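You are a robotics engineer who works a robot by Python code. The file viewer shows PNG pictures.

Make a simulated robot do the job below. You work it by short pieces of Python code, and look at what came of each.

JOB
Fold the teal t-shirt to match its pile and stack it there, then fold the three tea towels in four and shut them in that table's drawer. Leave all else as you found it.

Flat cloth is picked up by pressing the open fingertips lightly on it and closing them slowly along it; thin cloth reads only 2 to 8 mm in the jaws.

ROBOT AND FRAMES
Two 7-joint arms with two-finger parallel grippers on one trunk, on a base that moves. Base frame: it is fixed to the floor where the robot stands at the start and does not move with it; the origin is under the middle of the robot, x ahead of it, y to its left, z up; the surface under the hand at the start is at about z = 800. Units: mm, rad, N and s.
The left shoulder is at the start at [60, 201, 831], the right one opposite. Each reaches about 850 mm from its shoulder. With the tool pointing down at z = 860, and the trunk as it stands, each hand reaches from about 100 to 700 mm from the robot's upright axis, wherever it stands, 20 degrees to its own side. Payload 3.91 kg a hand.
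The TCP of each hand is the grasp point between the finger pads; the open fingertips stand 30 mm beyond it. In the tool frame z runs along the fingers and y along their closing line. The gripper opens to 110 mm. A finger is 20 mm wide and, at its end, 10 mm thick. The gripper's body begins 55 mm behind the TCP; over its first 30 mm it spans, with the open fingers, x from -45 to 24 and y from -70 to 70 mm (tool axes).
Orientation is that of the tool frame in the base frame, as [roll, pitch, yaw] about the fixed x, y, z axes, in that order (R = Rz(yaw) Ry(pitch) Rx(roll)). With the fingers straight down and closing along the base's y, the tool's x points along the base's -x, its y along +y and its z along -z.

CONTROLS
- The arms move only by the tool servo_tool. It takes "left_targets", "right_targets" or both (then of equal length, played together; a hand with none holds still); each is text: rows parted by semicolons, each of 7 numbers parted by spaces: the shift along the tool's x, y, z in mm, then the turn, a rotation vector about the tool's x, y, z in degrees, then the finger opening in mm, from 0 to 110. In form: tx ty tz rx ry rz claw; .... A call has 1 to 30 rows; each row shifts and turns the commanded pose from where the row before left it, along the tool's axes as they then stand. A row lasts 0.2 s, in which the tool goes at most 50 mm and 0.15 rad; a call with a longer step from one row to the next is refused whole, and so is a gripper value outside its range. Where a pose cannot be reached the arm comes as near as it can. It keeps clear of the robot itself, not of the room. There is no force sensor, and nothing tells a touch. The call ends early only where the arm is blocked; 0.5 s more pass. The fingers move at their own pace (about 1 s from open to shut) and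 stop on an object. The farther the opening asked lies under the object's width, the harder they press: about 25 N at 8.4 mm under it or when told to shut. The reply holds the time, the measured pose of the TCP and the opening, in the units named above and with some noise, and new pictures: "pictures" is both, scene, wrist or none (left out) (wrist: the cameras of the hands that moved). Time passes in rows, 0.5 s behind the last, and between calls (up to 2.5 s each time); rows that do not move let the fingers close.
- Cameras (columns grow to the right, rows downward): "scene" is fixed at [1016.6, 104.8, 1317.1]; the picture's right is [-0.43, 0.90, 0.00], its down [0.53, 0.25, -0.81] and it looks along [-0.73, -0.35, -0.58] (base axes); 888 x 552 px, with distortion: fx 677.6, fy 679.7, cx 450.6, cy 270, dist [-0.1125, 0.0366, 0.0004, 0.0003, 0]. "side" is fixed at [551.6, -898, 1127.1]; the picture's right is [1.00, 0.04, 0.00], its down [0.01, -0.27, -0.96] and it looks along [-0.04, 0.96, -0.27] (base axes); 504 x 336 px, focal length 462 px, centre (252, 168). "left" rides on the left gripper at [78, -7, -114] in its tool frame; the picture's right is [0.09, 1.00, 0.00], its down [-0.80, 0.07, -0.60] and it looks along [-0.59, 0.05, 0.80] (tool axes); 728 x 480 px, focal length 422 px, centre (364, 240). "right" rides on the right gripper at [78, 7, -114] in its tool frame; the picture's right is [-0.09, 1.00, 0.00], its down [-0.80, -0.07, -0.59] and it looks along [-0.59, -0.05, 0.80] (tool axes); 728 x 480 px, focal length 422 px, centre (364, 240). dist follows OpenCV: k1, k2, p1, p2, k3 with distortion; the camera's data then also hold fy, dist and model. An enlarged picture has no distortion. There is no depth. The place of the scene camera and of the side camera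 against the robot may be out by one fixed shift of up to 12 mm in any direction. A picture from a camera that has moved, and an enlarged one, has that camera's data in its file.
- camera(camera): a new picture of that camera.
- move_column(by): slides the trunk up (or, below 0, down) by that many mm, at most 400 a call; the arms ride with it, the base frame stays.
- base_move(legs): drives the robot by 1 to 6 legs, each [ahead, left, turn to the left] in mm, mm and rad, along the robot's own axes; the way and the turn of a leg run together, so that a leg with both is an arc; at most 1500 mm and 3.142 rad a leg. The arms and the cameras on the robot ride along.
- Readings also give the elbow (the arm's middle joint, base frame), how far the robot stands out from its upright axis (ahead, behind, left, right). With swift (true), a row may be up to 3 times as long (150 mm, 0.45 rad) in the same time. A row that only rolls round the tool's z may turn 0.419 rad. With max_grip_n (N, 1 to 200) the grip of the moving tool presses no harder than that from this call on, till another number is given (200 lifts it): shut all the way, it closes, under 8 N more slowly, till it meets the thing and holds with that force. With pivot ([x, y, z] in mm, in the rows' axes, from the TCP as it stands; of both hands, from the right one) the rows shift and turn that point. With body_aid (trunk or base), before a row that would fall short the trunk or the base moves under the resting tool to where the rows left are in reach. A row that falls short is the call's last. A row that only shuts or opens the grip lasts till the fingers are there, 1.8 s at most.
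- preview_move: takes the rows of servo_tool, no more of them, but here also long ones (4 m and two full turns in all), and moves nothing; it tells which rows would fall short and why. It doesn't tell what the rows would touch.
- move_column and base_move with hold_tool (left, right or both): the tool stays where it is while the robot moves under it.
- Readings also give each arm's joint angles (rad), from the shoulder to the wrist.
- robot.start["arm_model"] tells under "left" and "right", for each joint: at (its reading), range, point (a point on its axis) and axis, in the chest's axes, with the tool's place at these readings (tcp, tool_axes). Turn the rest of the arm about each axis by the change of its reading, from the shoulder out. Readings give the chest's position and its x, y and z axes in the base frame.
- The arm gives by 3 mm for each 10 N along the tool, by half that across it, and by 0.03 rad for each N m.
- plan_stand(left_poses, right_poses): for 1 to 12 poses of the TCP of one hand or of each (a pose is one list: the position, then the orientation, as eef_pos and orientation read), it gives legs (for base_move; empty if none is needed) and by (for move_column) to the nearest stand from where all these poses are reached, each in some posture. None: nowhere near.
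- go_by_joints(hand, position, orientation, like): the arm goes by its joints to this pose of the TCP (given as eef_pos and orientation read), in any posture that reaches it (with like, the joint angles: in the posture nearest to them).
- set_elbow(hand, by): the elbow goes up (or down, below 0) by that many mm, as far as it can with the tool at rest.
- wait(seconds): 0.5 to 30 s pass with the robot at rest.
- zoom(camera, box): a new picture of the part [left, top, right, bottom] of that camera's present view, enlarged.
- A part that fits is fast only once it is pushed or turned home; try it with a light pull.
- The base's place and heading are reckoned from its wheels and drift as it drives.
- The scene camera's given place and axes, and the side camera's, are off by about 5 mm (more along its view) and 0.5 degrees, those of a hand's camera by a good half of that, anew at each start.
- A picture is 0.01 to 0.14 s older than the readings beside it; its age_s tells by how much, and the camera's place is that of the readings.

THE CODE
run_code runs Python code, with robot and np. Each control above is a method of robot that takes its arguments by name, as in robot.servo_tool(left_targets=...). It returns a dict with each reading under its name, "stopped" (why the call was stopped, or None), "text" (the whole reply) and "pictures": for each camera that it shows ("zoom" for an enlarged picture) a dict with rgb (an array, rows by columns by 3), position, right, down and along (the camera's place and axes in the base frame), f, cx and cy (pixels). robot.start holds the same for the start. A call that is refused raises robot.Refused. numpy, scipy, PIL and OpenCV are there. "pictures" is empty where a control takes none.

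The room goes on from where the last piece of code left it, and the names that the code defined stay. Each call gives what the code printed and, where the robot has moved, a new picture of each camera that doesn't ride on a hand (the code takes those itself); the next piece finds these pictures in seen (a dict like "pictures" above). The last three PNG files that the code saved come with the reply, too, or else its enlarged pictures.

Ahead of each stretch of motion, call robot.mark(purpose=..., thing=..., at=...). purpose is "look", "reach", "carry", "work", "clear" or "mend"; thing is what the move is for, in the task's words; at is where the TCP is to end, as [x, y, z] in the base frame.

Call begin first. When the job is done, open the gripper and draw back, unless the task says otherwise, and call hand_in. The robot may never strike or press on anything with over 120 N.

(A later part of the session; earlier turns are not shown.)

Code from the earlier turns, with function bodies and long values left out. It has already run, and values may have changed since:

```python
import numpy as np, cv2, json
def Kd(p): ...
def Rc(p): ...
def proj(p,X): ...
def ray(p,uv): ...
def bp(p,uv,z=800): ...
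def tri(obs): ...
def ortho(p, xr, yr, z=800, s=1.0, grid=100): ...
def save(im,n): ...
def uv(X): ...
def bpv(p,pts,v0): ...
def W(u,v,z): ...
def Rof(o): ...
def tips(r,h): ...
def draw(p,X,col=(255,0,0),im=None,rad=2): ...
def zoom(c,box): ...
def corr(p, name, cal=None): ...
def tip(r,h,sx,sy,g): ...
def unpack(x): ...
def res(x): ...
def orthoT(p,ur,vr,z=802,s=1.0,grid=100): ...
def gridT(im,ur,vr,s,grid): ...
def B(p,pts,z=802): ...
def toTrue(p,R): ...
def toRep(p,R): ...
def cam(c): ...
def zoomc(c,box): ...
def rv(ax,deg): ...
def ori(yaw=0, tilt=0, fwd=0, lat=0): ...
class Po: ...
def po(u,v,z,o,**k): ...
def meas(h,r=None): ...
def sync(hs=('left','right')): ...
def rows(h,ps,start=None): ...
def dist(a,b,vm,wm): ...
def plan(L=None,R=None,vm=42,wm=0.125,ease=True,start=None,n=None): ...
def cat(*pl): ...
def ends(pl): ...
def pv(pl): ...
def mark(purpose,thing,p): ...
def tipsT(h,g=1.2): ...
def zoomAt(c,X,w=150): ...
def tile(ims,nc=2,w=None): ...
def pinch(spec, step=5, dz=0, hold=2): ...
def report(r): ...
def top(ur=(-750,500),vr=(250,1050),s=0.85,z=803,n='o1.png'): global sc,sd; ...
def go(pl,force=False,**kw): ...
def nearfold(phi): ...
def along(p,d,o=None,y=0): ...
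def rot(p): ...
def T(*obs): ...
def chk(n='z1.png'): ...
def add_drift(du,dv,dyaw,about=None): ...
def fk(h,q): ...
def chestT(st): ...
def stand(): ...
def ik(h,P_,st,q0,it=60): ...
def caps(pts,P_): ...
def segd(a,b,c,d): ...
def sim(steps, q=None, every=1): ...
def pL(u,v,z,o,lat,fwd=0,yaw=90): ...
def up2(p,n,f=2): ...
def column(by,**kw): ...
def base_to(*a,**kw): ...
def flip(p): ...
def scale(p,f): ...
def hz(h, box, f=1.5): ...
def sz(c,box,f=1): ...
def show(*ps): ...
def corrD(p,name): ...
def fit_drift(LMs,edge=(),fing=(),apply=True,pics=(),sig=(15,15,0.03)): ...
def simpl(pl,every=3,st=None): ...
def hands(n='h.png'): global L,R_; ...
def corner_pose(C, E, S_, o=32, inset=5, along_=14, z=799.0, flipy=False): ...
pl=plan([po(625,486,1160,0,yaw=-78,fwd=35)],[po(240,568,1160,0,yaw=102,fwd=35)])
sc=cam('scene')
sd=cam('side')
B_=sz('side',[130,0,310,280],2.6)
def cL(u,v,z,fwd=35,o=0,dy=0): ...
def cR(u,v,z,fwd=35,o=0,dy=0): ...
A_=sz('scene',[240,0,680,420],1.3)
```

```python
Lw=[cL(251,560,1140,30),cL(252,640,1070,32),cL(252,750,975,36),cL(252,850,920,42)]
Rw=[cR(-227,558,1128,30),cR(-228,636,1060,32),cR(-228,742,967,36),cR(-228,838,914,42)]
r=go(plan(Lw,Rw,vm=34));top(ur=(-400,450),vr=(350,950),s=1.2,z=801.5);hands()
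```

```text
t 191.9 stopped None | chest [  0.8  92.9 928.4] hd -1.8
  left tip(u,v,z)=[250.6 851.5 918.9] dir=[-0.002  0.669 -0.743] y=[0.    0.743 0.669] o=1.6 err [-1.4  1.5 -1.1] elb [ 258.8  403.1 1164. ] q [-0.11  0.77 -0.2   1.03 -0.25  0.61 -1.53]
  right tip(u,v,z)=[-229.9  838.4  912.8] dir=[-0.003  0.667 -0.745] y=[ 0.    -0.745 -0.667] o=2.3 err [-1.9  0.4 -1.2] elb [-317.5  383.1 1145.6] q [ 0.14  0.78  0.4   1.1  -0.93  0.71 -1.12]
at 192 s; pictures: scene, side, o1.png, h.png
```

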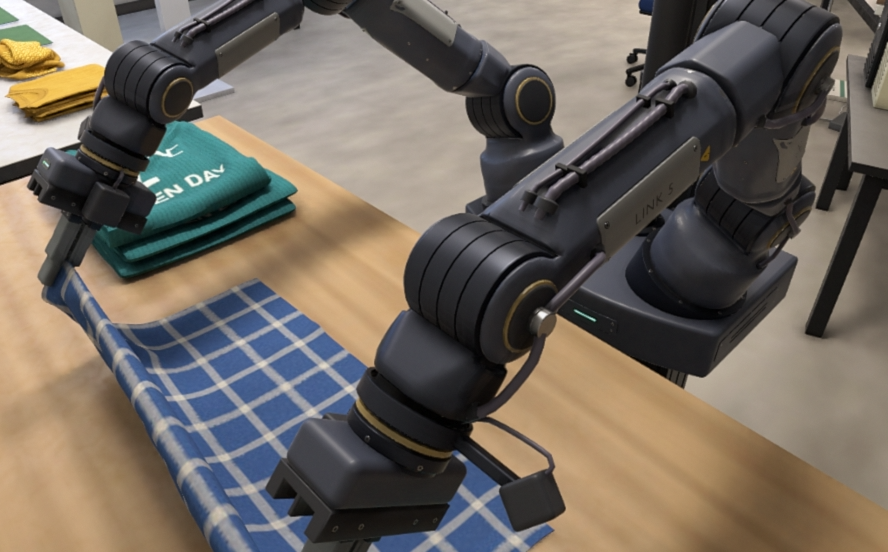

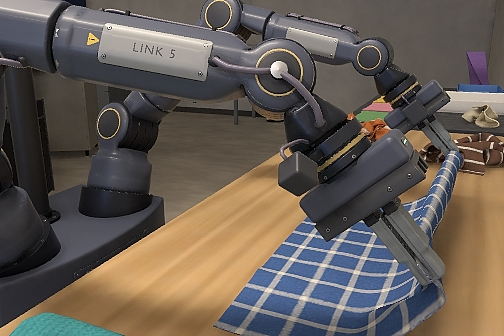

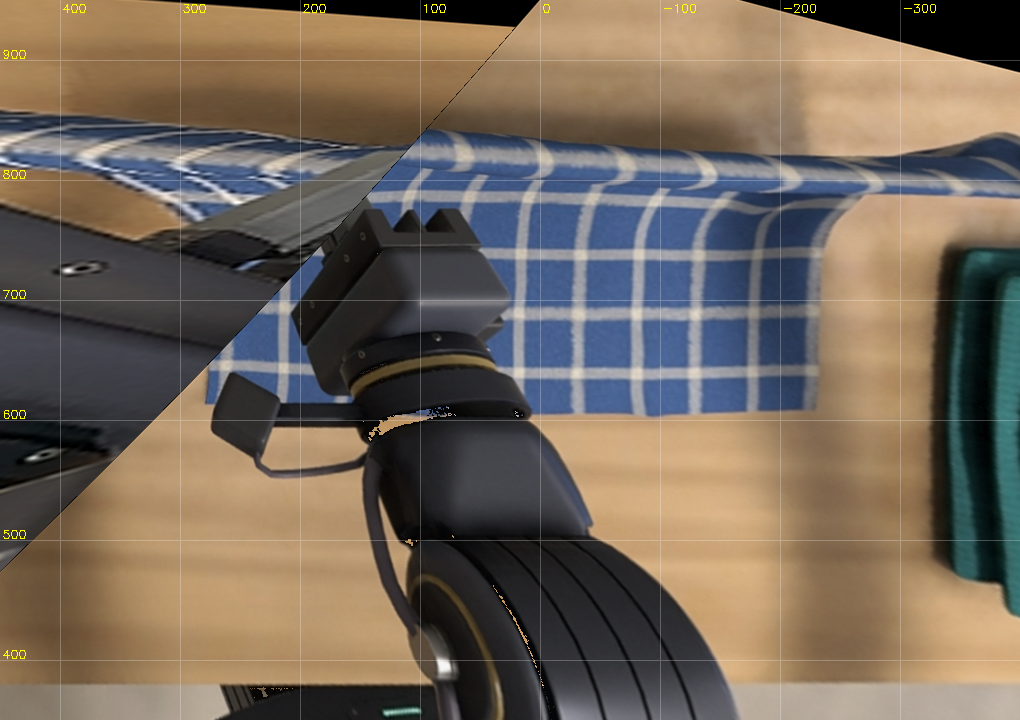

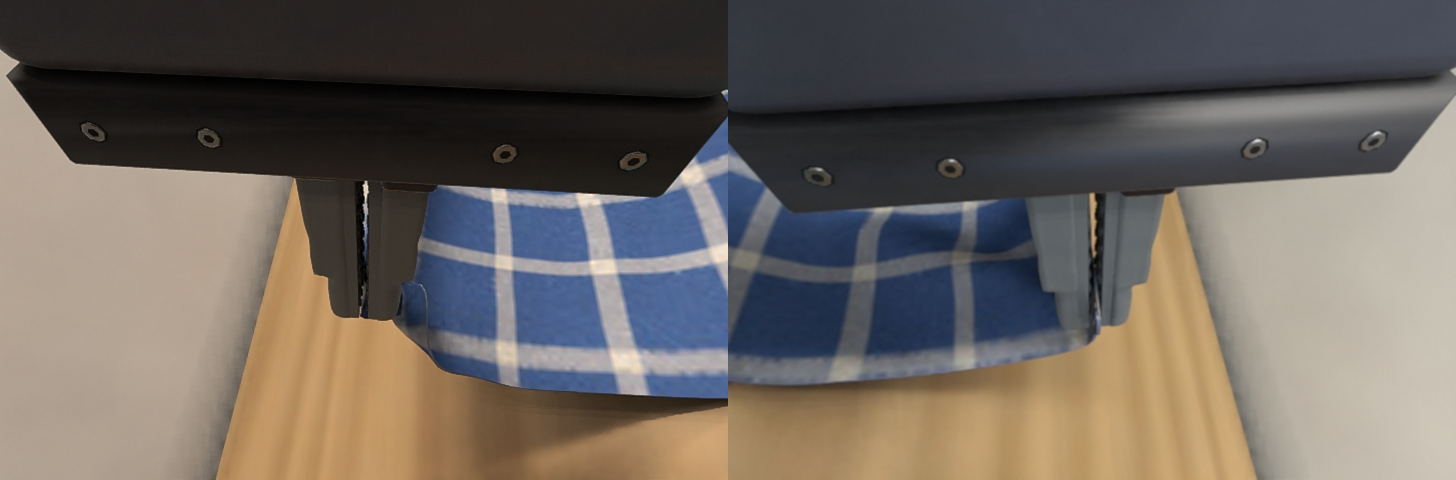

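```python
def chk2(hs=('left','right'),cs=('scene','side'),n='z1.png'):
    global FP
    FP={};ims=[]
    for c in cs:
        for h in hs:
            f=zoomAt(c,tipsT(h),150 if c=='scene' else 84)
            if c=='side': f=scale(f,888/504)
            FP[c,h]=f;im=draw(f,tipsT(h),rad=3)
            for i,q in enumerate(proj(f,tipsT(h))):
                if np.isfinite(q).all() and abs(q).max()<3000: cv2.putText(im,str(i),(int(q[0])+4,int(q[1])-4),0,0.5,(255,255,0),1)
            ims.append(im[:549])
    save(tile(ims),n)
chk2()
```

```text
at 192 s; pictures: z1.png
```

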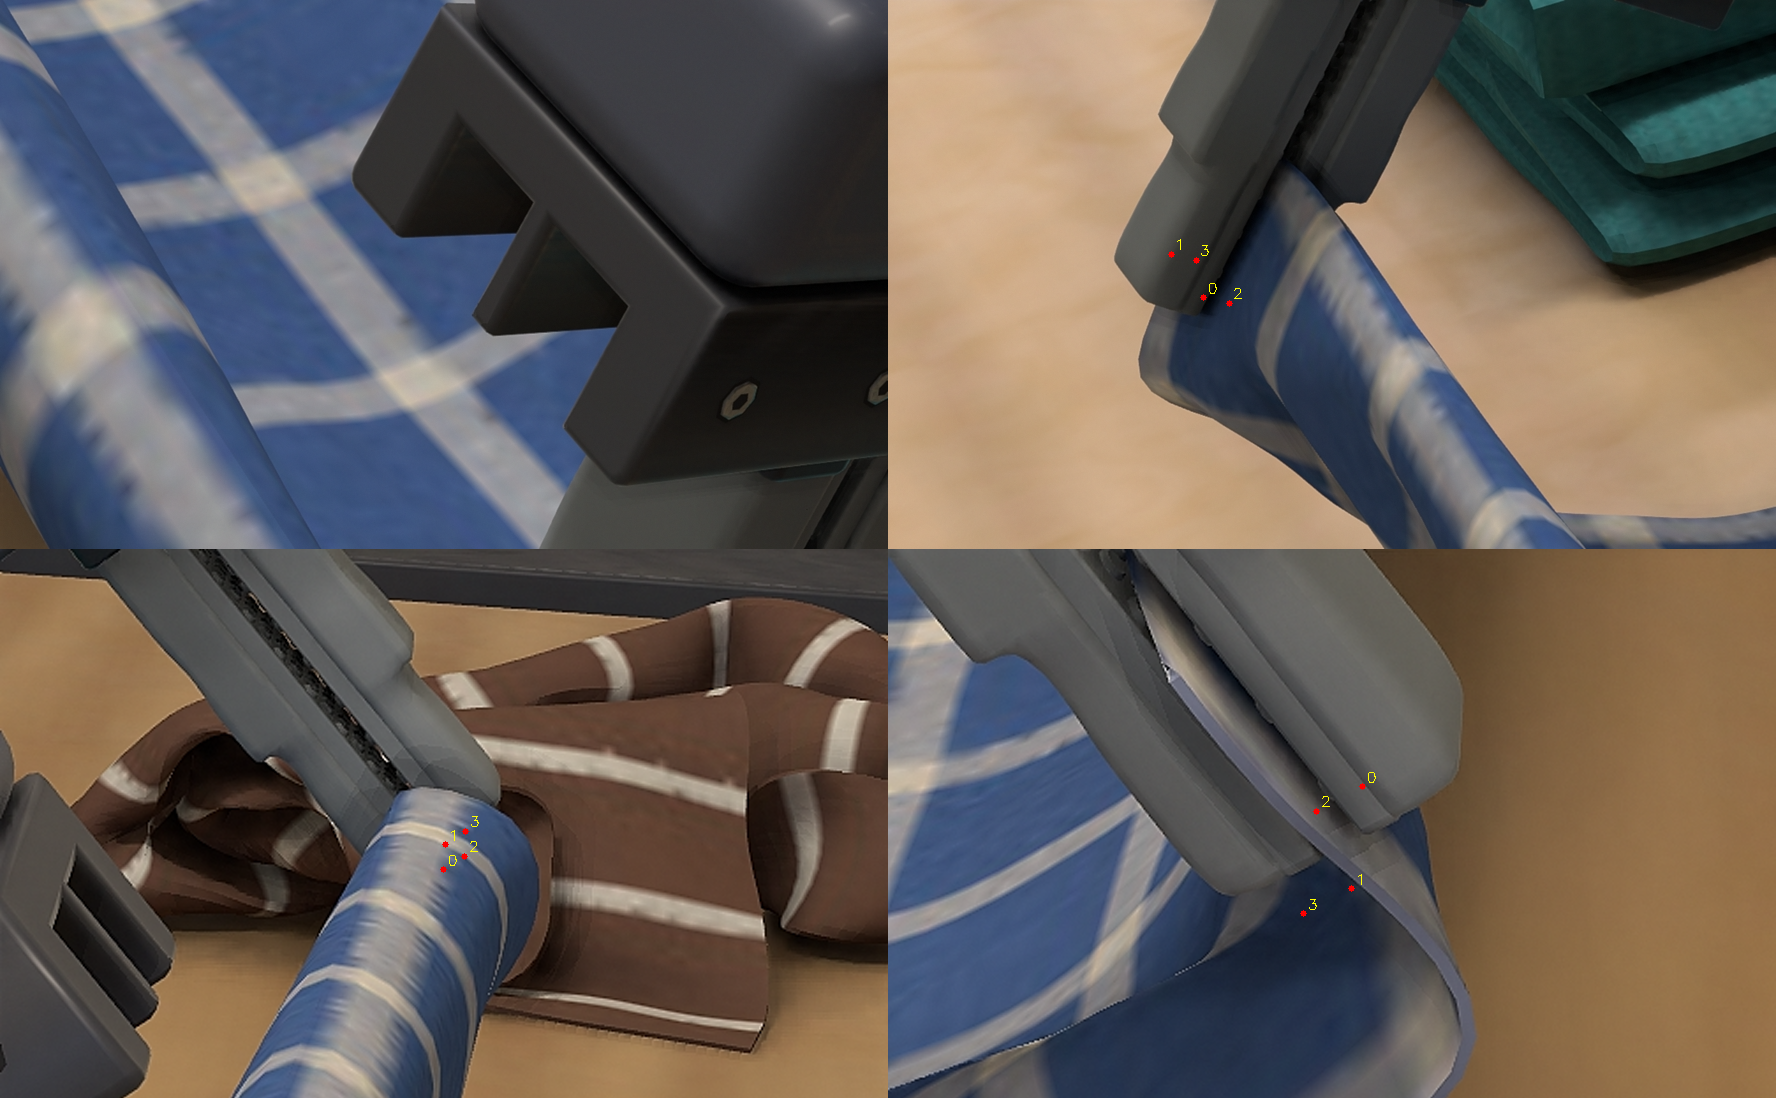

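```python
tr=tipsT('right')
x=fit_drift([],fing=[(FP['scene','right'],tr[0],(315,313)),(FP['side','right'],tr[1],(477,284))],sig=(15,15,0.003))
print(meas('left'),meas('right'))
Lw=[cL(260,790,915,38),cL(262,720,885,32),cL(263,672,845,26)]
Rw=[cR(-219,785,905,38),cR(-219,722,875,32),cR(-219,680,843,26)]
r=go(plan(Lw,Rw,vm=26));top(ur=(-400,450),vr=(350,950),s=1.2,z=801.5);hands()
```

```text
drift [7.1 1.3] 0.0 deg; cam rot [] rms 0.91
tip(u,v,z)=[257.7 852.7 918.9] dir=[-0.002  0.669 -0.743] y=[0.    0.743 0.669] o=1.6 tip(u,v,z)=[-222.8  839.6  912.8] dir=[-0.003  0.667 -0.745] y=[-0.    -0.745 -0.667] o=2.3
t 194.5 stopped None | chest [  7.9  93.6 928.5] hd -1.8
  left tip(u,v,z)=[262.1 673.2 846.6] dir=[ 0.002  0.443 -0.897] y=[-0.001  0.897  0.443] o=1.6 err [-0.9  1.2  1.6] elb [ 275.1  318.5 1221.3] q [-0.22  0.47 -0.31  1.67 -0.31  0.56 -1.45]
  right tip(u,v,z)=[-221.   678.7  844.3] dir=[ 0.003  0.439 -0.898] y=[ 0.001 -0.898 -0.439] o=2.3 err [-2.  -1.3  1.3] elb [-333.6  311.5 1193. ] q [ 0.22  0.52  0.37  1.65 -0.86  0.71 -1.01]
at 194 s; pictures: scene, side, o1.png, h.png
```

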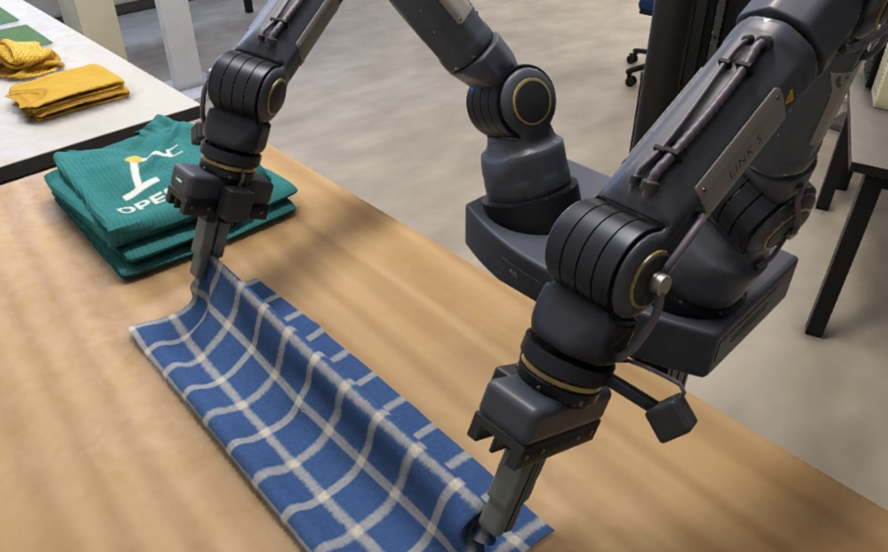

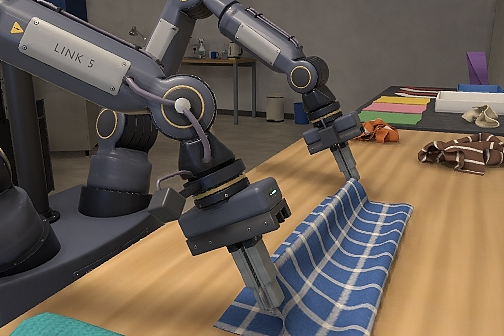

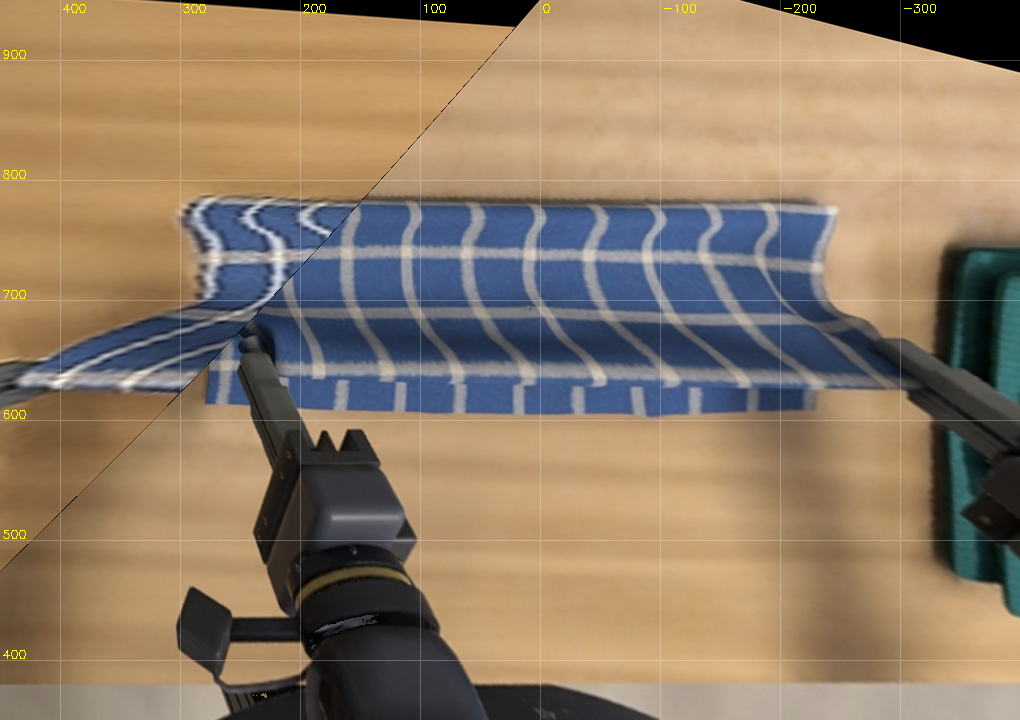

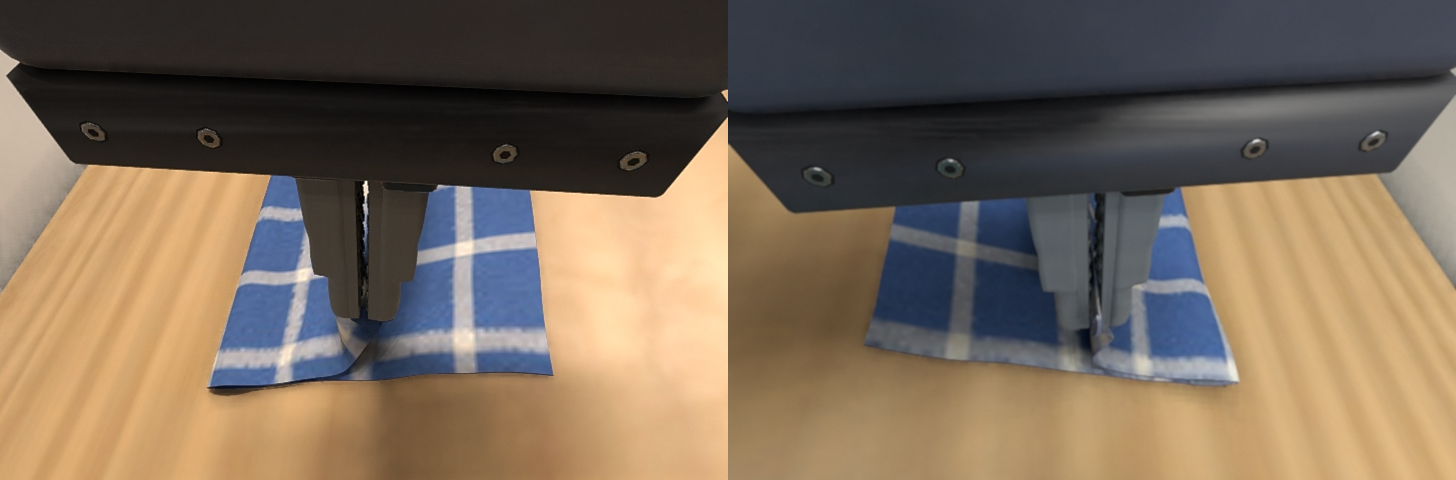

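```python
a=cL(263,646,812,26);b_=cR(-219,645,812,26)
r=go(plan([cL(263,655,830,26),a],[cR(-219,658,829,26),b_],vm=16));hands('h0.png')
p2=plan([a.mv(v=-8,z=3,o=20)],[b_.mv(v=-8,z=3,o=20)],n=3,ease=False);e=ends(p2)
p3=plan([e['left'].mv(v=-35,z=14),cL(285,580,880,15,o=30)],[e['right'].mv(v=-35,z=14),cR(-225,570,885,15,o=30)],start=e,vm=28)
mark('clear','blue tea towel',ends(p3)['left'])
r=go(cat(p2,p3));top(ur=(-400,450),vr=(350,950),s=1.2,z=802.5);hands()
```

```text
t 196.0 stopped None | chest [  7.2  94.  928. ] hd -1.8
  left tip(u,v,z)=[260.1 647.8 813.6] dir=[ 0.     0.443 -0.897] y=[0.001 0.897 0.443] o=1.6 err [-2.9  1.8  1.6] elb [ 274.3  316.  1222.4] q [-0.22  0.47 -0.34  1.8  -0.35  0.42 -1.41]
  right tip(u,v,z)=[-221.2  643.1  811.6] dir=[ 0.001  0.439 -0.898] y=[ 0.    -0.898 -0.439] o=2.3 err [-2.2 -1.9 -0.4] elb [-335.6  302.8 1197.9] q [ 0.22  0.48  0.3   1.82 -0.94  0.58 -0.89]
t 198.7 stopped None | chest [  7.3  93.6 927.9] hd -1.8
  left tip(u,v,z)=[284.4 581.1 881.2] dir=[-0.005  0.259 -0.966] y=[0.002 0.966 0.259] o=29.7 err [-0.6  1.1  1.2] elb [ 295.3  252.7 1243.5] q [-0.25  0.26 -0.33  1.76 -0.31  0.86 -1.5 ]
  right tip(u,v,z)=[-226.   568.8  886.5] dir=[-0.002  0.257 -0.966] y=[-0.001 -0.966 -0.257] o=29.5 err [-1.  -1.2  1.5] elb [-330.1  234.6 1227. ] q [ 0.26  0.26  0.43  1.81 -0.61  0.96 -1.16]
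at 199 s; pictures: scene, side, h0.png, o1.png, h.png
```

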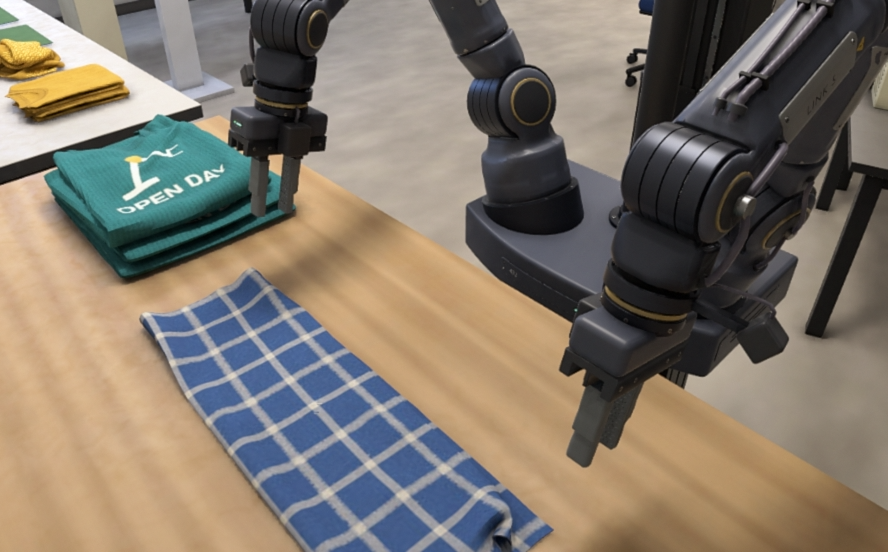

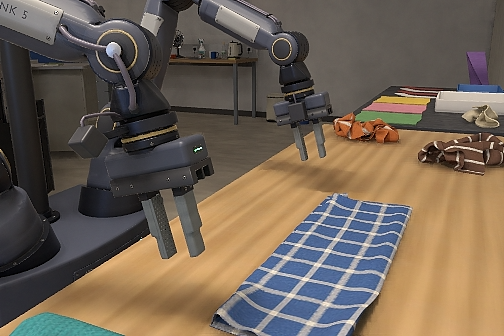

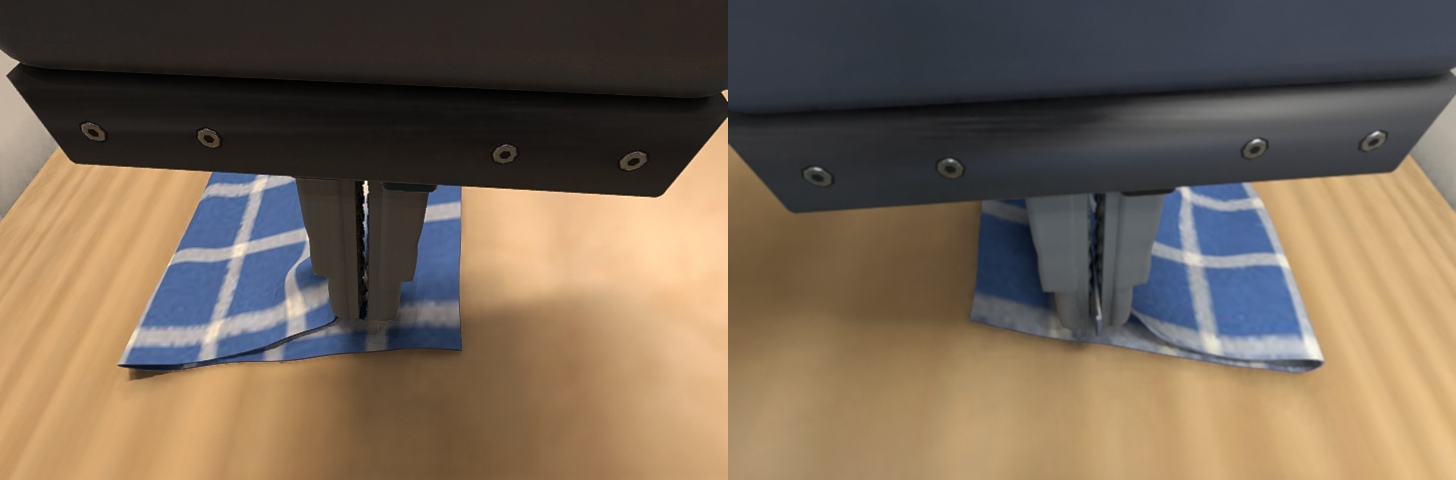

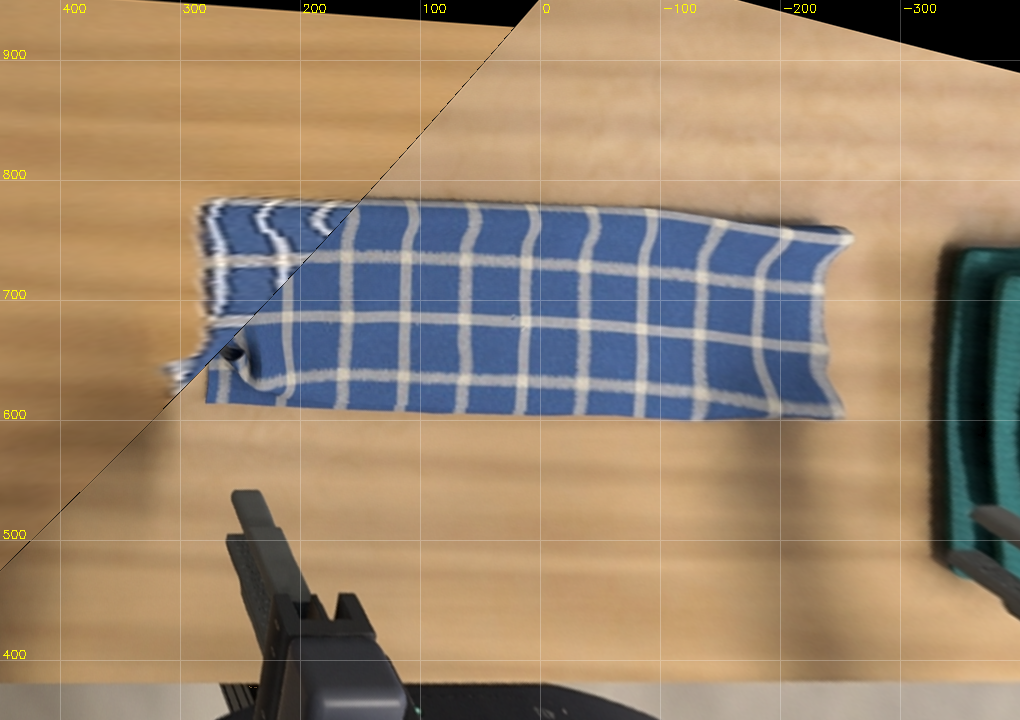

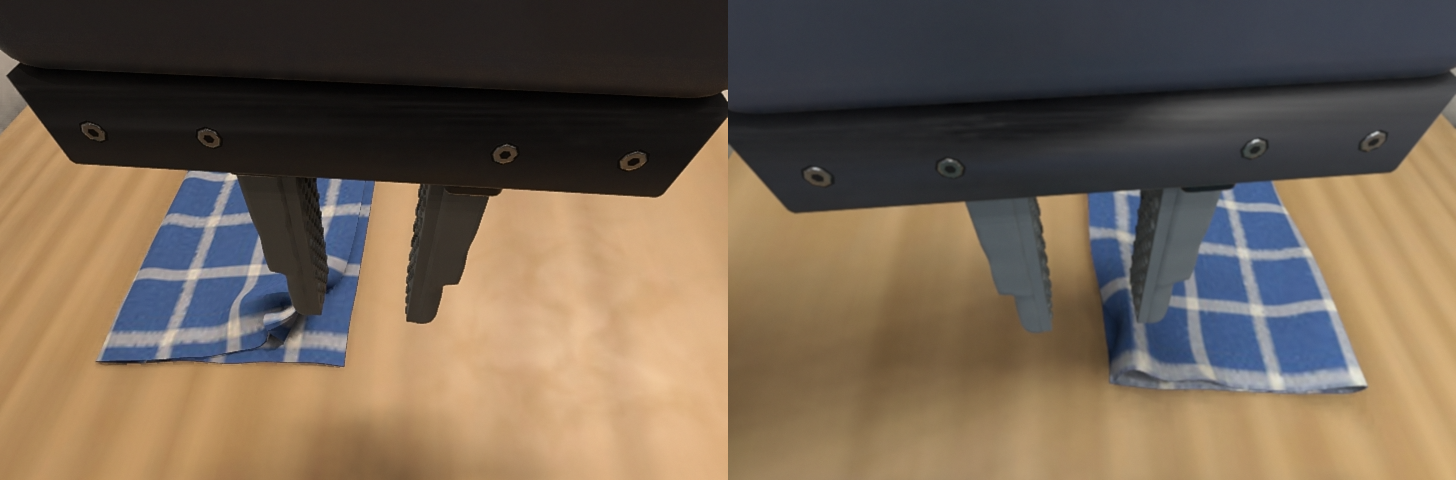

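```python
A_=hz('left',[190,240,400,390]);B_=hz('right',[350,270,560,410]);C_=scale(zoomAt('scene',[W(255,640,810)],150),1.2);D_=scale(zoomAt('side',[W(-225,640,810)],110),2)
save(tile([A_['rgb'][::3*1//2+0 or 1,::1][:720],],1),'z1.png') if False else None
show(A_,B_);save(tile([C_['rgb'][::1,:900],D_['rgb'][:,:1000]]),'z3.png')
```

```text
at 199 s; pictures: z1.png, z2.png, z3.png
```

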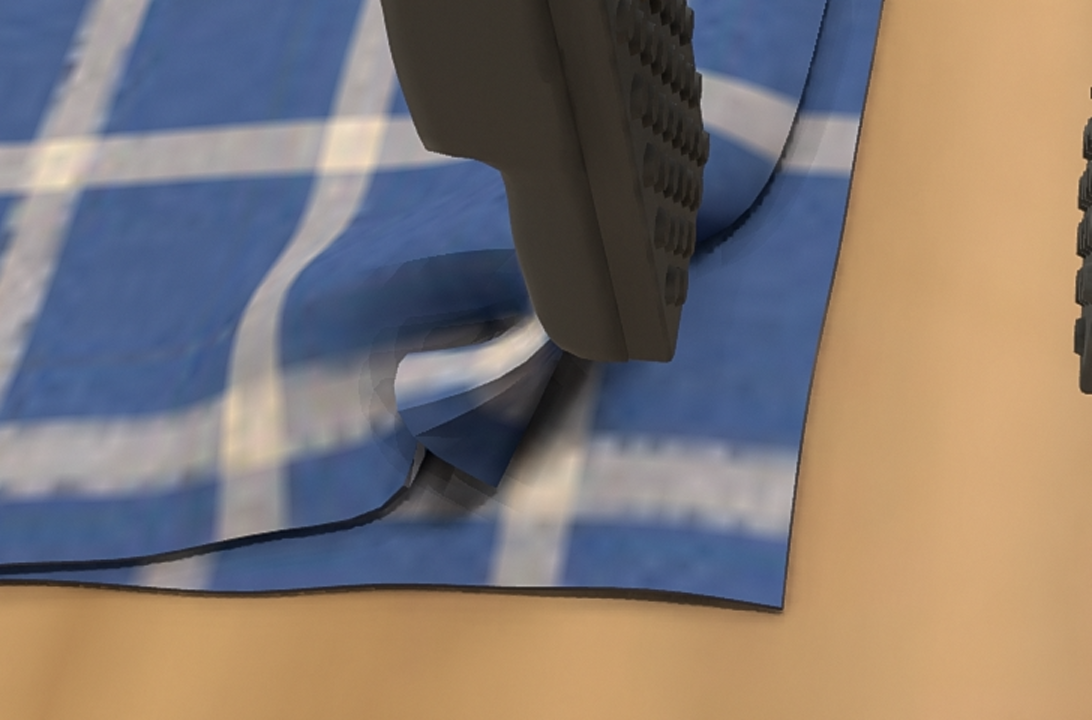

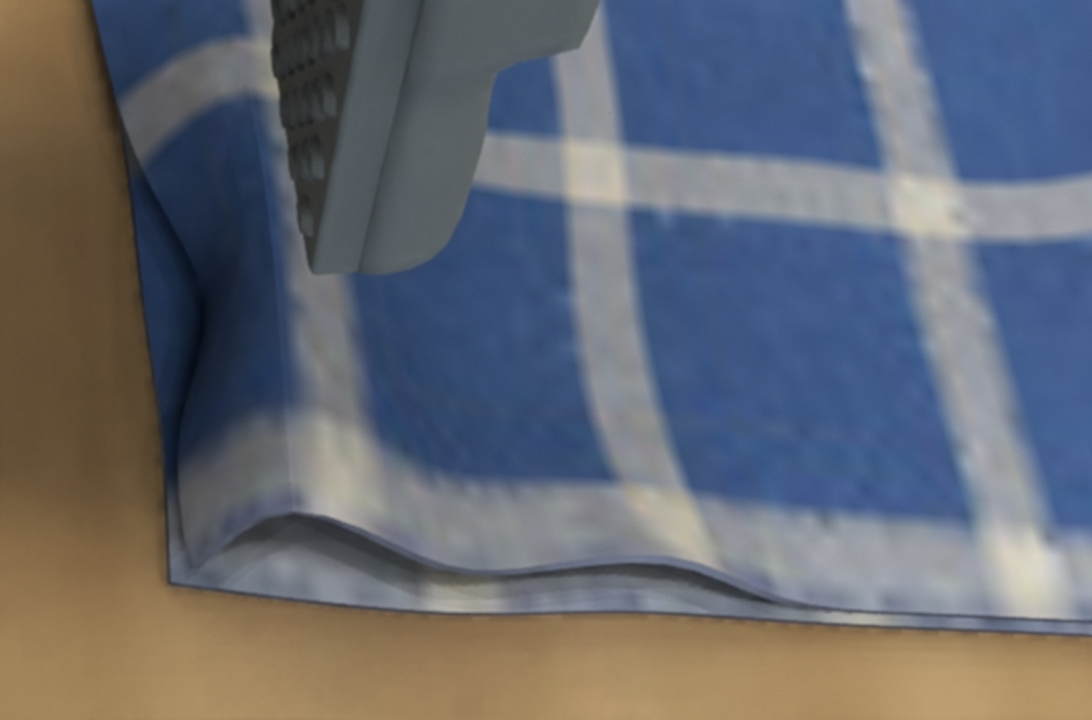

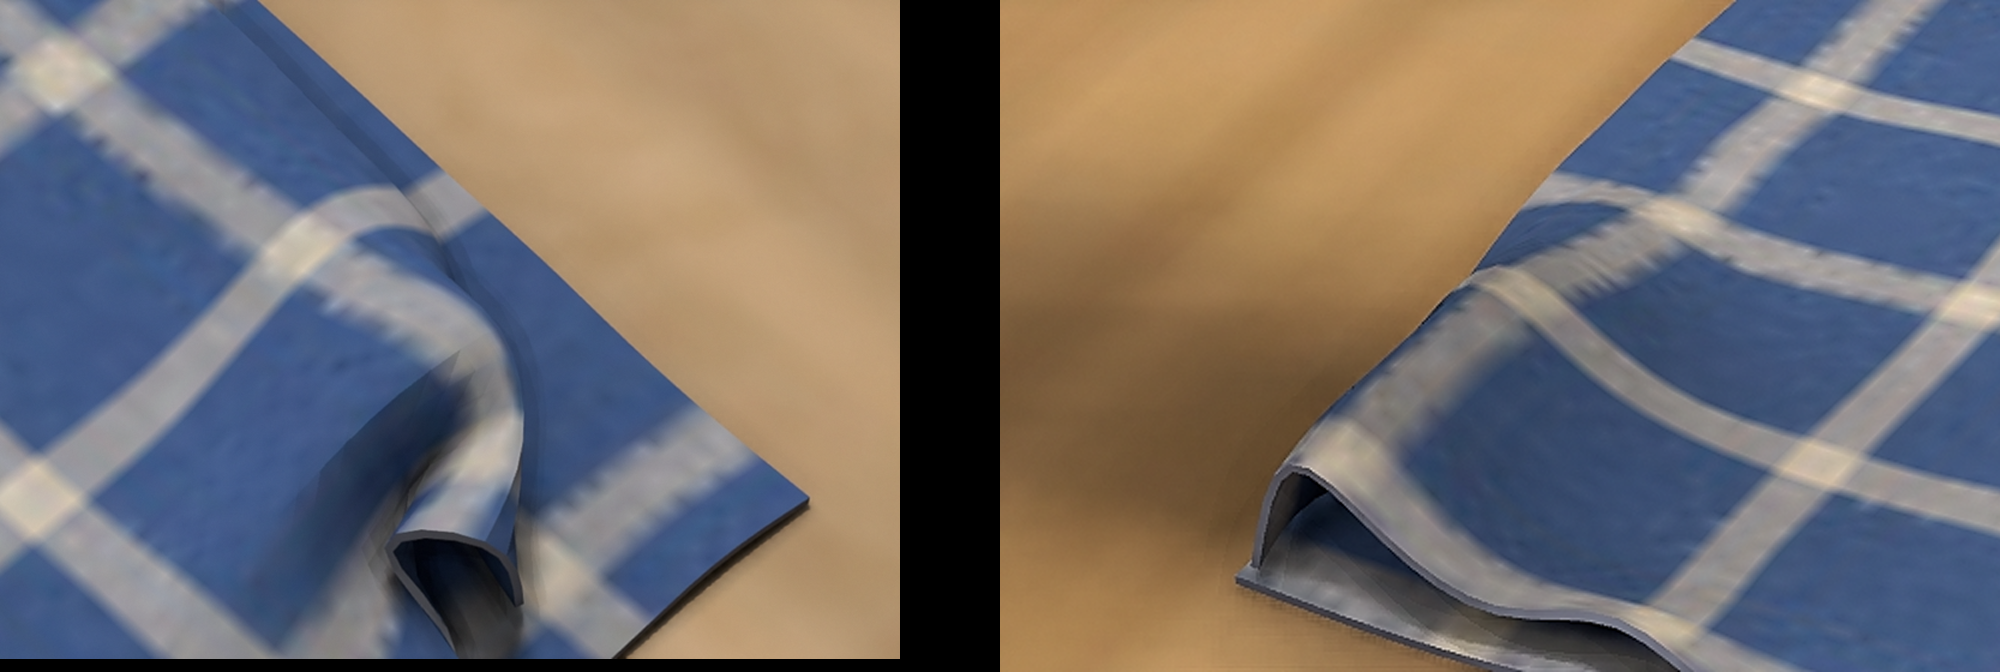

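```python
print('tail tip',T((A_,(497,487)),(C_,(520,603))),'crease',T((A_,(415,436)),(C_,(397,545))),'cross',T((A_,(450,375)),(C_,(480,470))))
print('low corner',T((A_,(782,608)),(C_,(808,499))), B(C_,[(808,499)],801))
print('right',T((B_,(168,582)),(D_,(237,578))))
```

```text
tail tip (array([264.3, 652. , 802.4]), np.float64(2.9)) crease (array([255.5, 661.8, 809.1]), np.float64(38.0)) cross (array([256.8, 651.6, 820.5]), np.float64(12.5))
low corner (array([279.4, 613.4, 800.8]), np.float64(3.1)) [[279.1 613.4 801. ]]
right (array([-226.1,  600.2,  799.1]), np.float64(5.7))
at 199 s; pictures: none, as the robot has not moved
```

```python
mark('mend','blue tea towel',cL(266,644,803,0))
g_=cL(257,657,812,0,o=30)
p1=plan([cL(262,650,850,4,o=30),g_],vm=28)
p2={'left':[g_.mv(o=18),g_.mv(o=8),g_.mv(o=0)]}
r=go(cat(p1,p2));A_=hz('left',[200,170,530,400]);show(A_)
```

```text
t 206.7 stopped None | chest [  7.1  94.1 927.8] hd -1.8
  left tip(u,v,z)=[254.2 659.3 811.1] dir=[-0.003  0.003 -1.   ] y=[0.001 1.    0.003] o=0.2 err [-2.8  2.3 -0.9] elb [ 253.6  388.5 1179.2] q [-0.18  0.72 -0.31  1.29 -0.16  1.13 -1.56]
  right tip(u,v,z)=[-227.   568.2  884.7] dir=[-0.002  0.257 -0.966] y=[-0.001 -0.966 -0.257] o=29.9 err [-2.  -1.8 -0.3] elb [-331.5  233.2 1227.1] q [ 0.26  0.26  0.43  1.81 -0.6   0.96 -1.16]
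at 207 s; pictures: scene, side, z1.png
```

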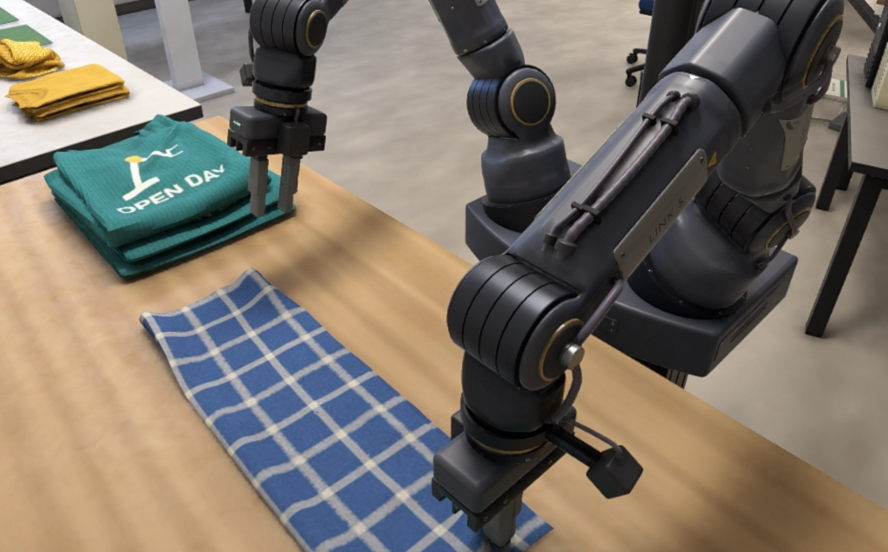

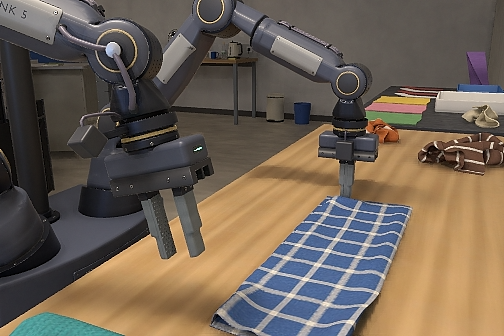

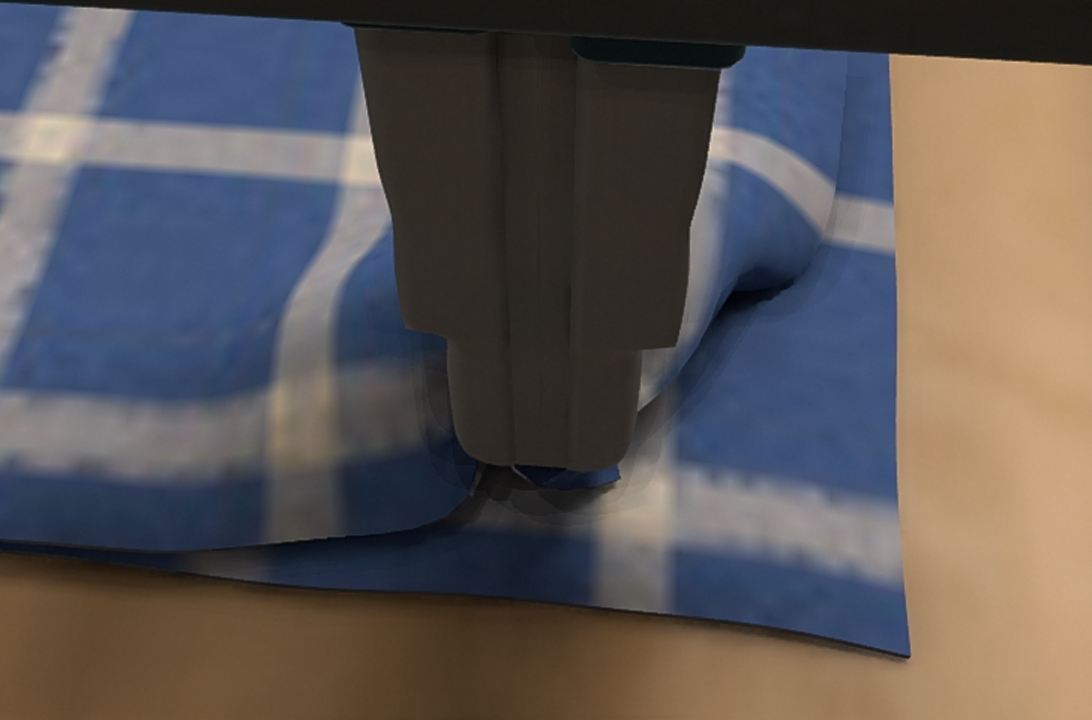

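```python
ps=[cL(261,664.5,810,-2,o=16),cL(262,664.5,805,-3,o=16),cL(262,664.5,802,-3,o=16)]
for i,o in enumerate((21,26,31,36,41,46,51)):
    ps.append(cL(263+i*0.8,672.5-o/2,801.6-0.15*i,-2.5+0.4*i,o=o))
ps+=[ps[-1],ps[-1].mv(z=10),ps[-1].mv(z=35,u=-5,v=4)]
r=go({'left':ps});A_=hz('left',[170,170,560,420]);show(A_)
```

```text
t 209.7 stopped None | chest [  7.1  93.9 927.8] hd -1.8
  left tip(u,v,z)=[260.  650.6 836.3] dir=[-0.002 -0.003 -1.   ] y=[-0.001  1.    -0.003] o=51.6 err [-2.8 -0.4  0.6] elb [ 258.3  376.3 1191.8] q [-0.18  0.68 -0.3   1.28 -0.17  1.19 -1.56]
  right tip(u,v,z)=[-227.1  568.1  884.8] dir=[-0.002  0.257 -0.966] y=[-0.001 -0.966 -0.257] o=29.9 err [-2.1 -1.9 -0.2] elb [-331.5  233.2 1227.1] q [ 0.26  0.26  0.43  1.81 -0.6   0.96 -1.16]
at 210 s; pictures: scene, side, z1.png
```

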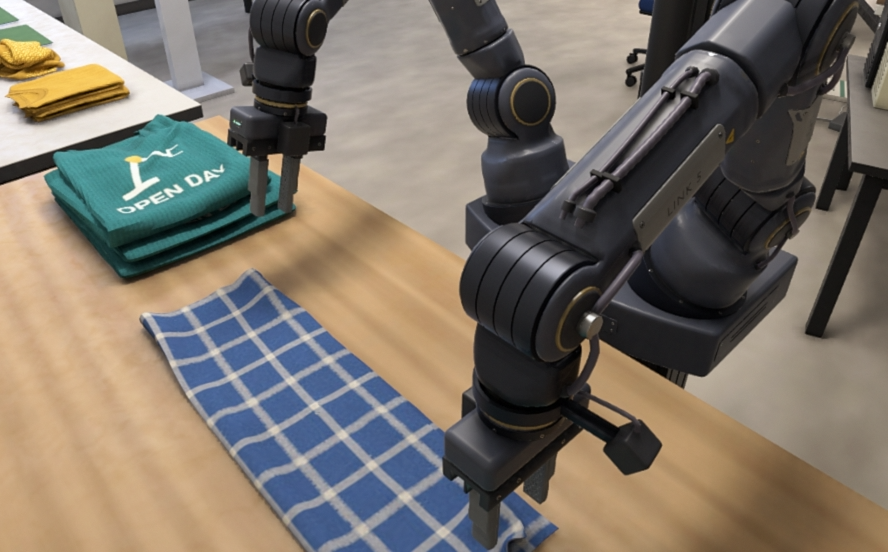

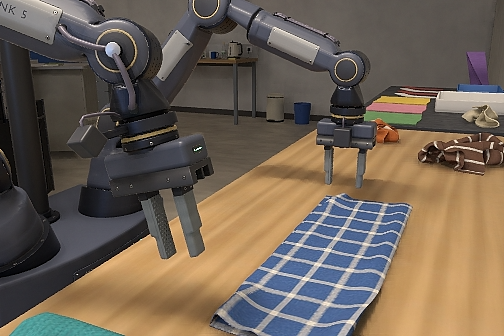

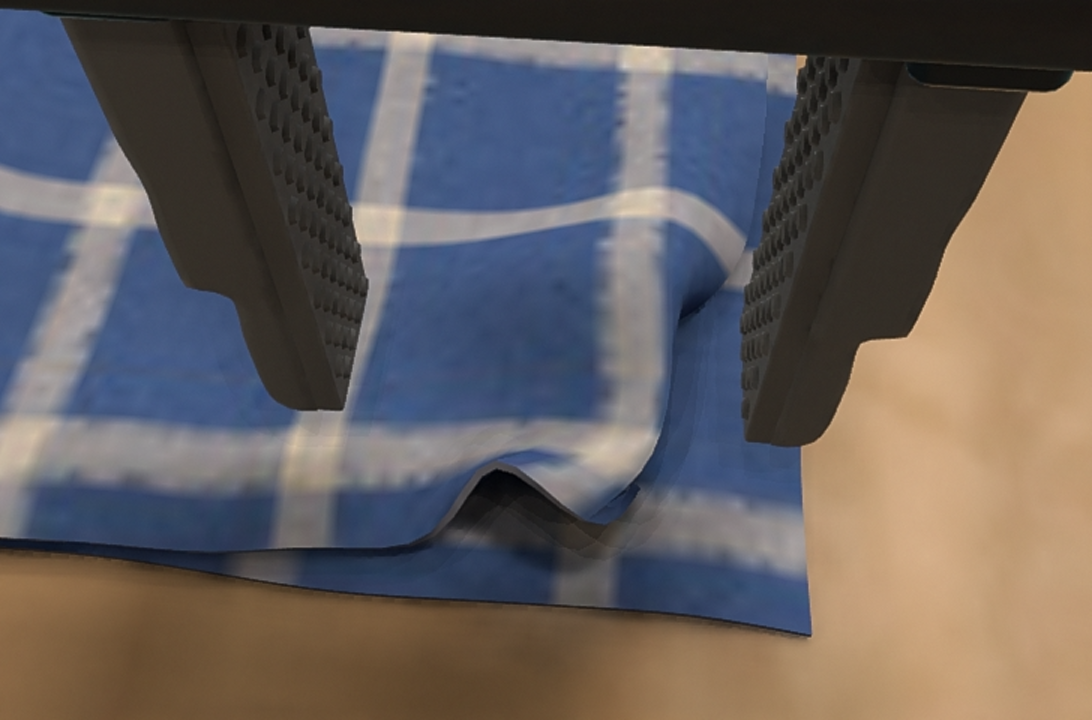

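```python
print(stand())
sc=cam('scene'); sd=cam('side')
show(sc,sd)
```

```text
(np.float64(7.1), np.float64(93.9), np.float64(-0.28568860049281924), np.float64(927.8))
at 210 s; pictures: z1.png, z2.png
```

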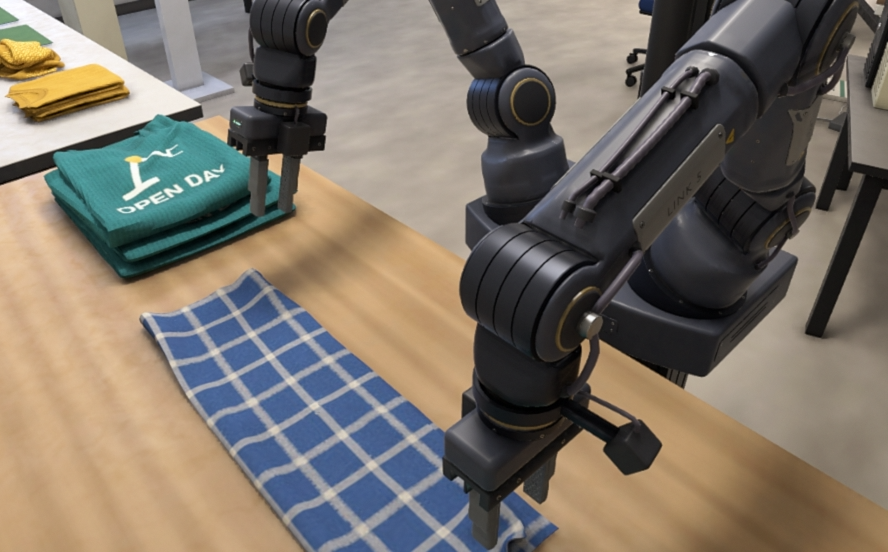

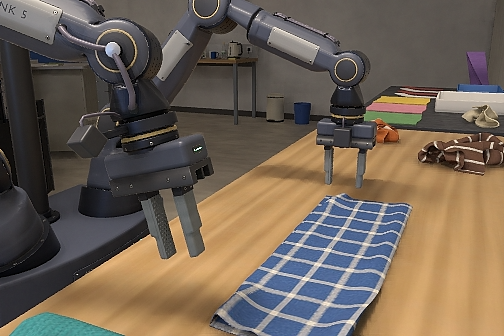

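```python
a=zoomc('side',[360,100,504,196])
show(a)
print(a['rgb'].shape)
```

```text
(336, 504, 3)
at 210 s; pictures: z1.png
```

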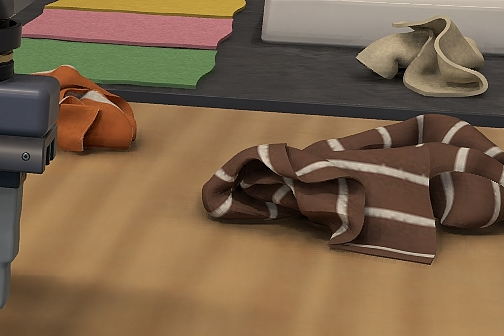

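```python
pl=plan(L=[po(235,655,900,51,yaw=-70),po(187,674,1000,36,yaw=0,tilt=0,fwd=10)],R=[po(-200,590,930,32,yaw=65,fwd=14),po(-123,674,1000,36,yaw=0,fwd=10)])
print(len(pl['left']));q=simpl(pl,4);print(pv(pl))
st=(650,112,0,927.8)
sim([(st,po(830,692,1000,36,yaw=0,fwd=10),po(520,692,1000,36,yaw=0,fwd=10)),
     (st,po(830,800,900,36,yaw=0,fwd=20),po(560,850,880,36,yaw=0,fwd=25)),
     (st,po(830,900,830,36,yaw=0,fwd=30),po(590,915,800,36,yaw=0,fwd=30)),
     (st,po(830,950,830,36,yaw=0,fwd=35),po(590,915,800,36,yaw=0,fwd=20))],q=q)
```

```text
15
0  l e0 q[-0.2  0.7 -0.3  1.3 -0.2  1.2 -1.5] elb[ 260  359 1191] | r e0 q[ 0.2  0.3  0.4  1.8 -0.6  1.  -1.1] elb[-326  238 1226] | gap 293
4  l e0 q[-0.3  0.6 -0.4  1.2 -0.1  1.4 -1.1] elb[ 240  346 1204] | r e0 q[ 0.1  0.3  0.4  1.6 -0.6  1.2 -0.6] elb[-313  258 1225] | gap 293
8  l e0 q[-0.4  0.6 -0.5  1.1 -0.1  1.4 -0.6] elb[ 225  332 1214] | r e0 q[-0.1  0.4  0.3  1.4 -0.6  1.3 -0.1] elb[-293  293 1218] | gap 233
12  l e0 q[-0.5  0.6 -0.6  1.  -0.   1.4 -0.1] elb[ 207  323 1220] | r e0 q[-0.2  0.6  0.3  1.1 -0.5  1.5  0.3] elb[-260  333 1205] | gap 178
14  l e0 q[-0.6  0.6 -0.6  1.  -0.   1.4  0. ] elb[ 200  321 1221] | r e0 q[-0.2  0.6  0.3  1.  -0.5  1.5  0.4] elb[-246  348 1198] | gap 164
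preview(15): every row is in reach
{'stopped': None, 'text': 'every row is in reach', 'every row is in reach': '', 'pictures': {}}
0  l e0 q[-0.6  0.6 -0.6  1.  -0.   1.4  0. ] elb[ 843  339 1220] | r e0 q[-0.2  0.6  0.3  1.  -0.5  1.5  0.4] elb[ 395  366 1198] | gap 164
1  l e0 q[-0.4  0.9 -0.6  0.9  0.1  1.1 -0. ] elb[ 830  410 1165] | r e0 q[-0.2  1.1  0.2  0.7 -0.7  1.1  0.4] elb[ 448  459 1104] | gap 129
2  l e0 q[-0.2  1.2 -0.5  0.6  0.1  0.9 -0. ] elb[ 828  473 1077] | r e0 q[-0.2  1.4  0.2  0.2 -0.7  1.1  0.3] elb[504 497 996] | gap 97
3  l e1 q[-0.1  1.4 -0.5  0.   0.1  1.1  0. ] elb[839 504 982] | r e24 q[-0.2  1.5  0.2  0.  -0.6  1.3  0.2] elb[515 498 977] | gap 95
at 210 s; pictures: scene, side
```

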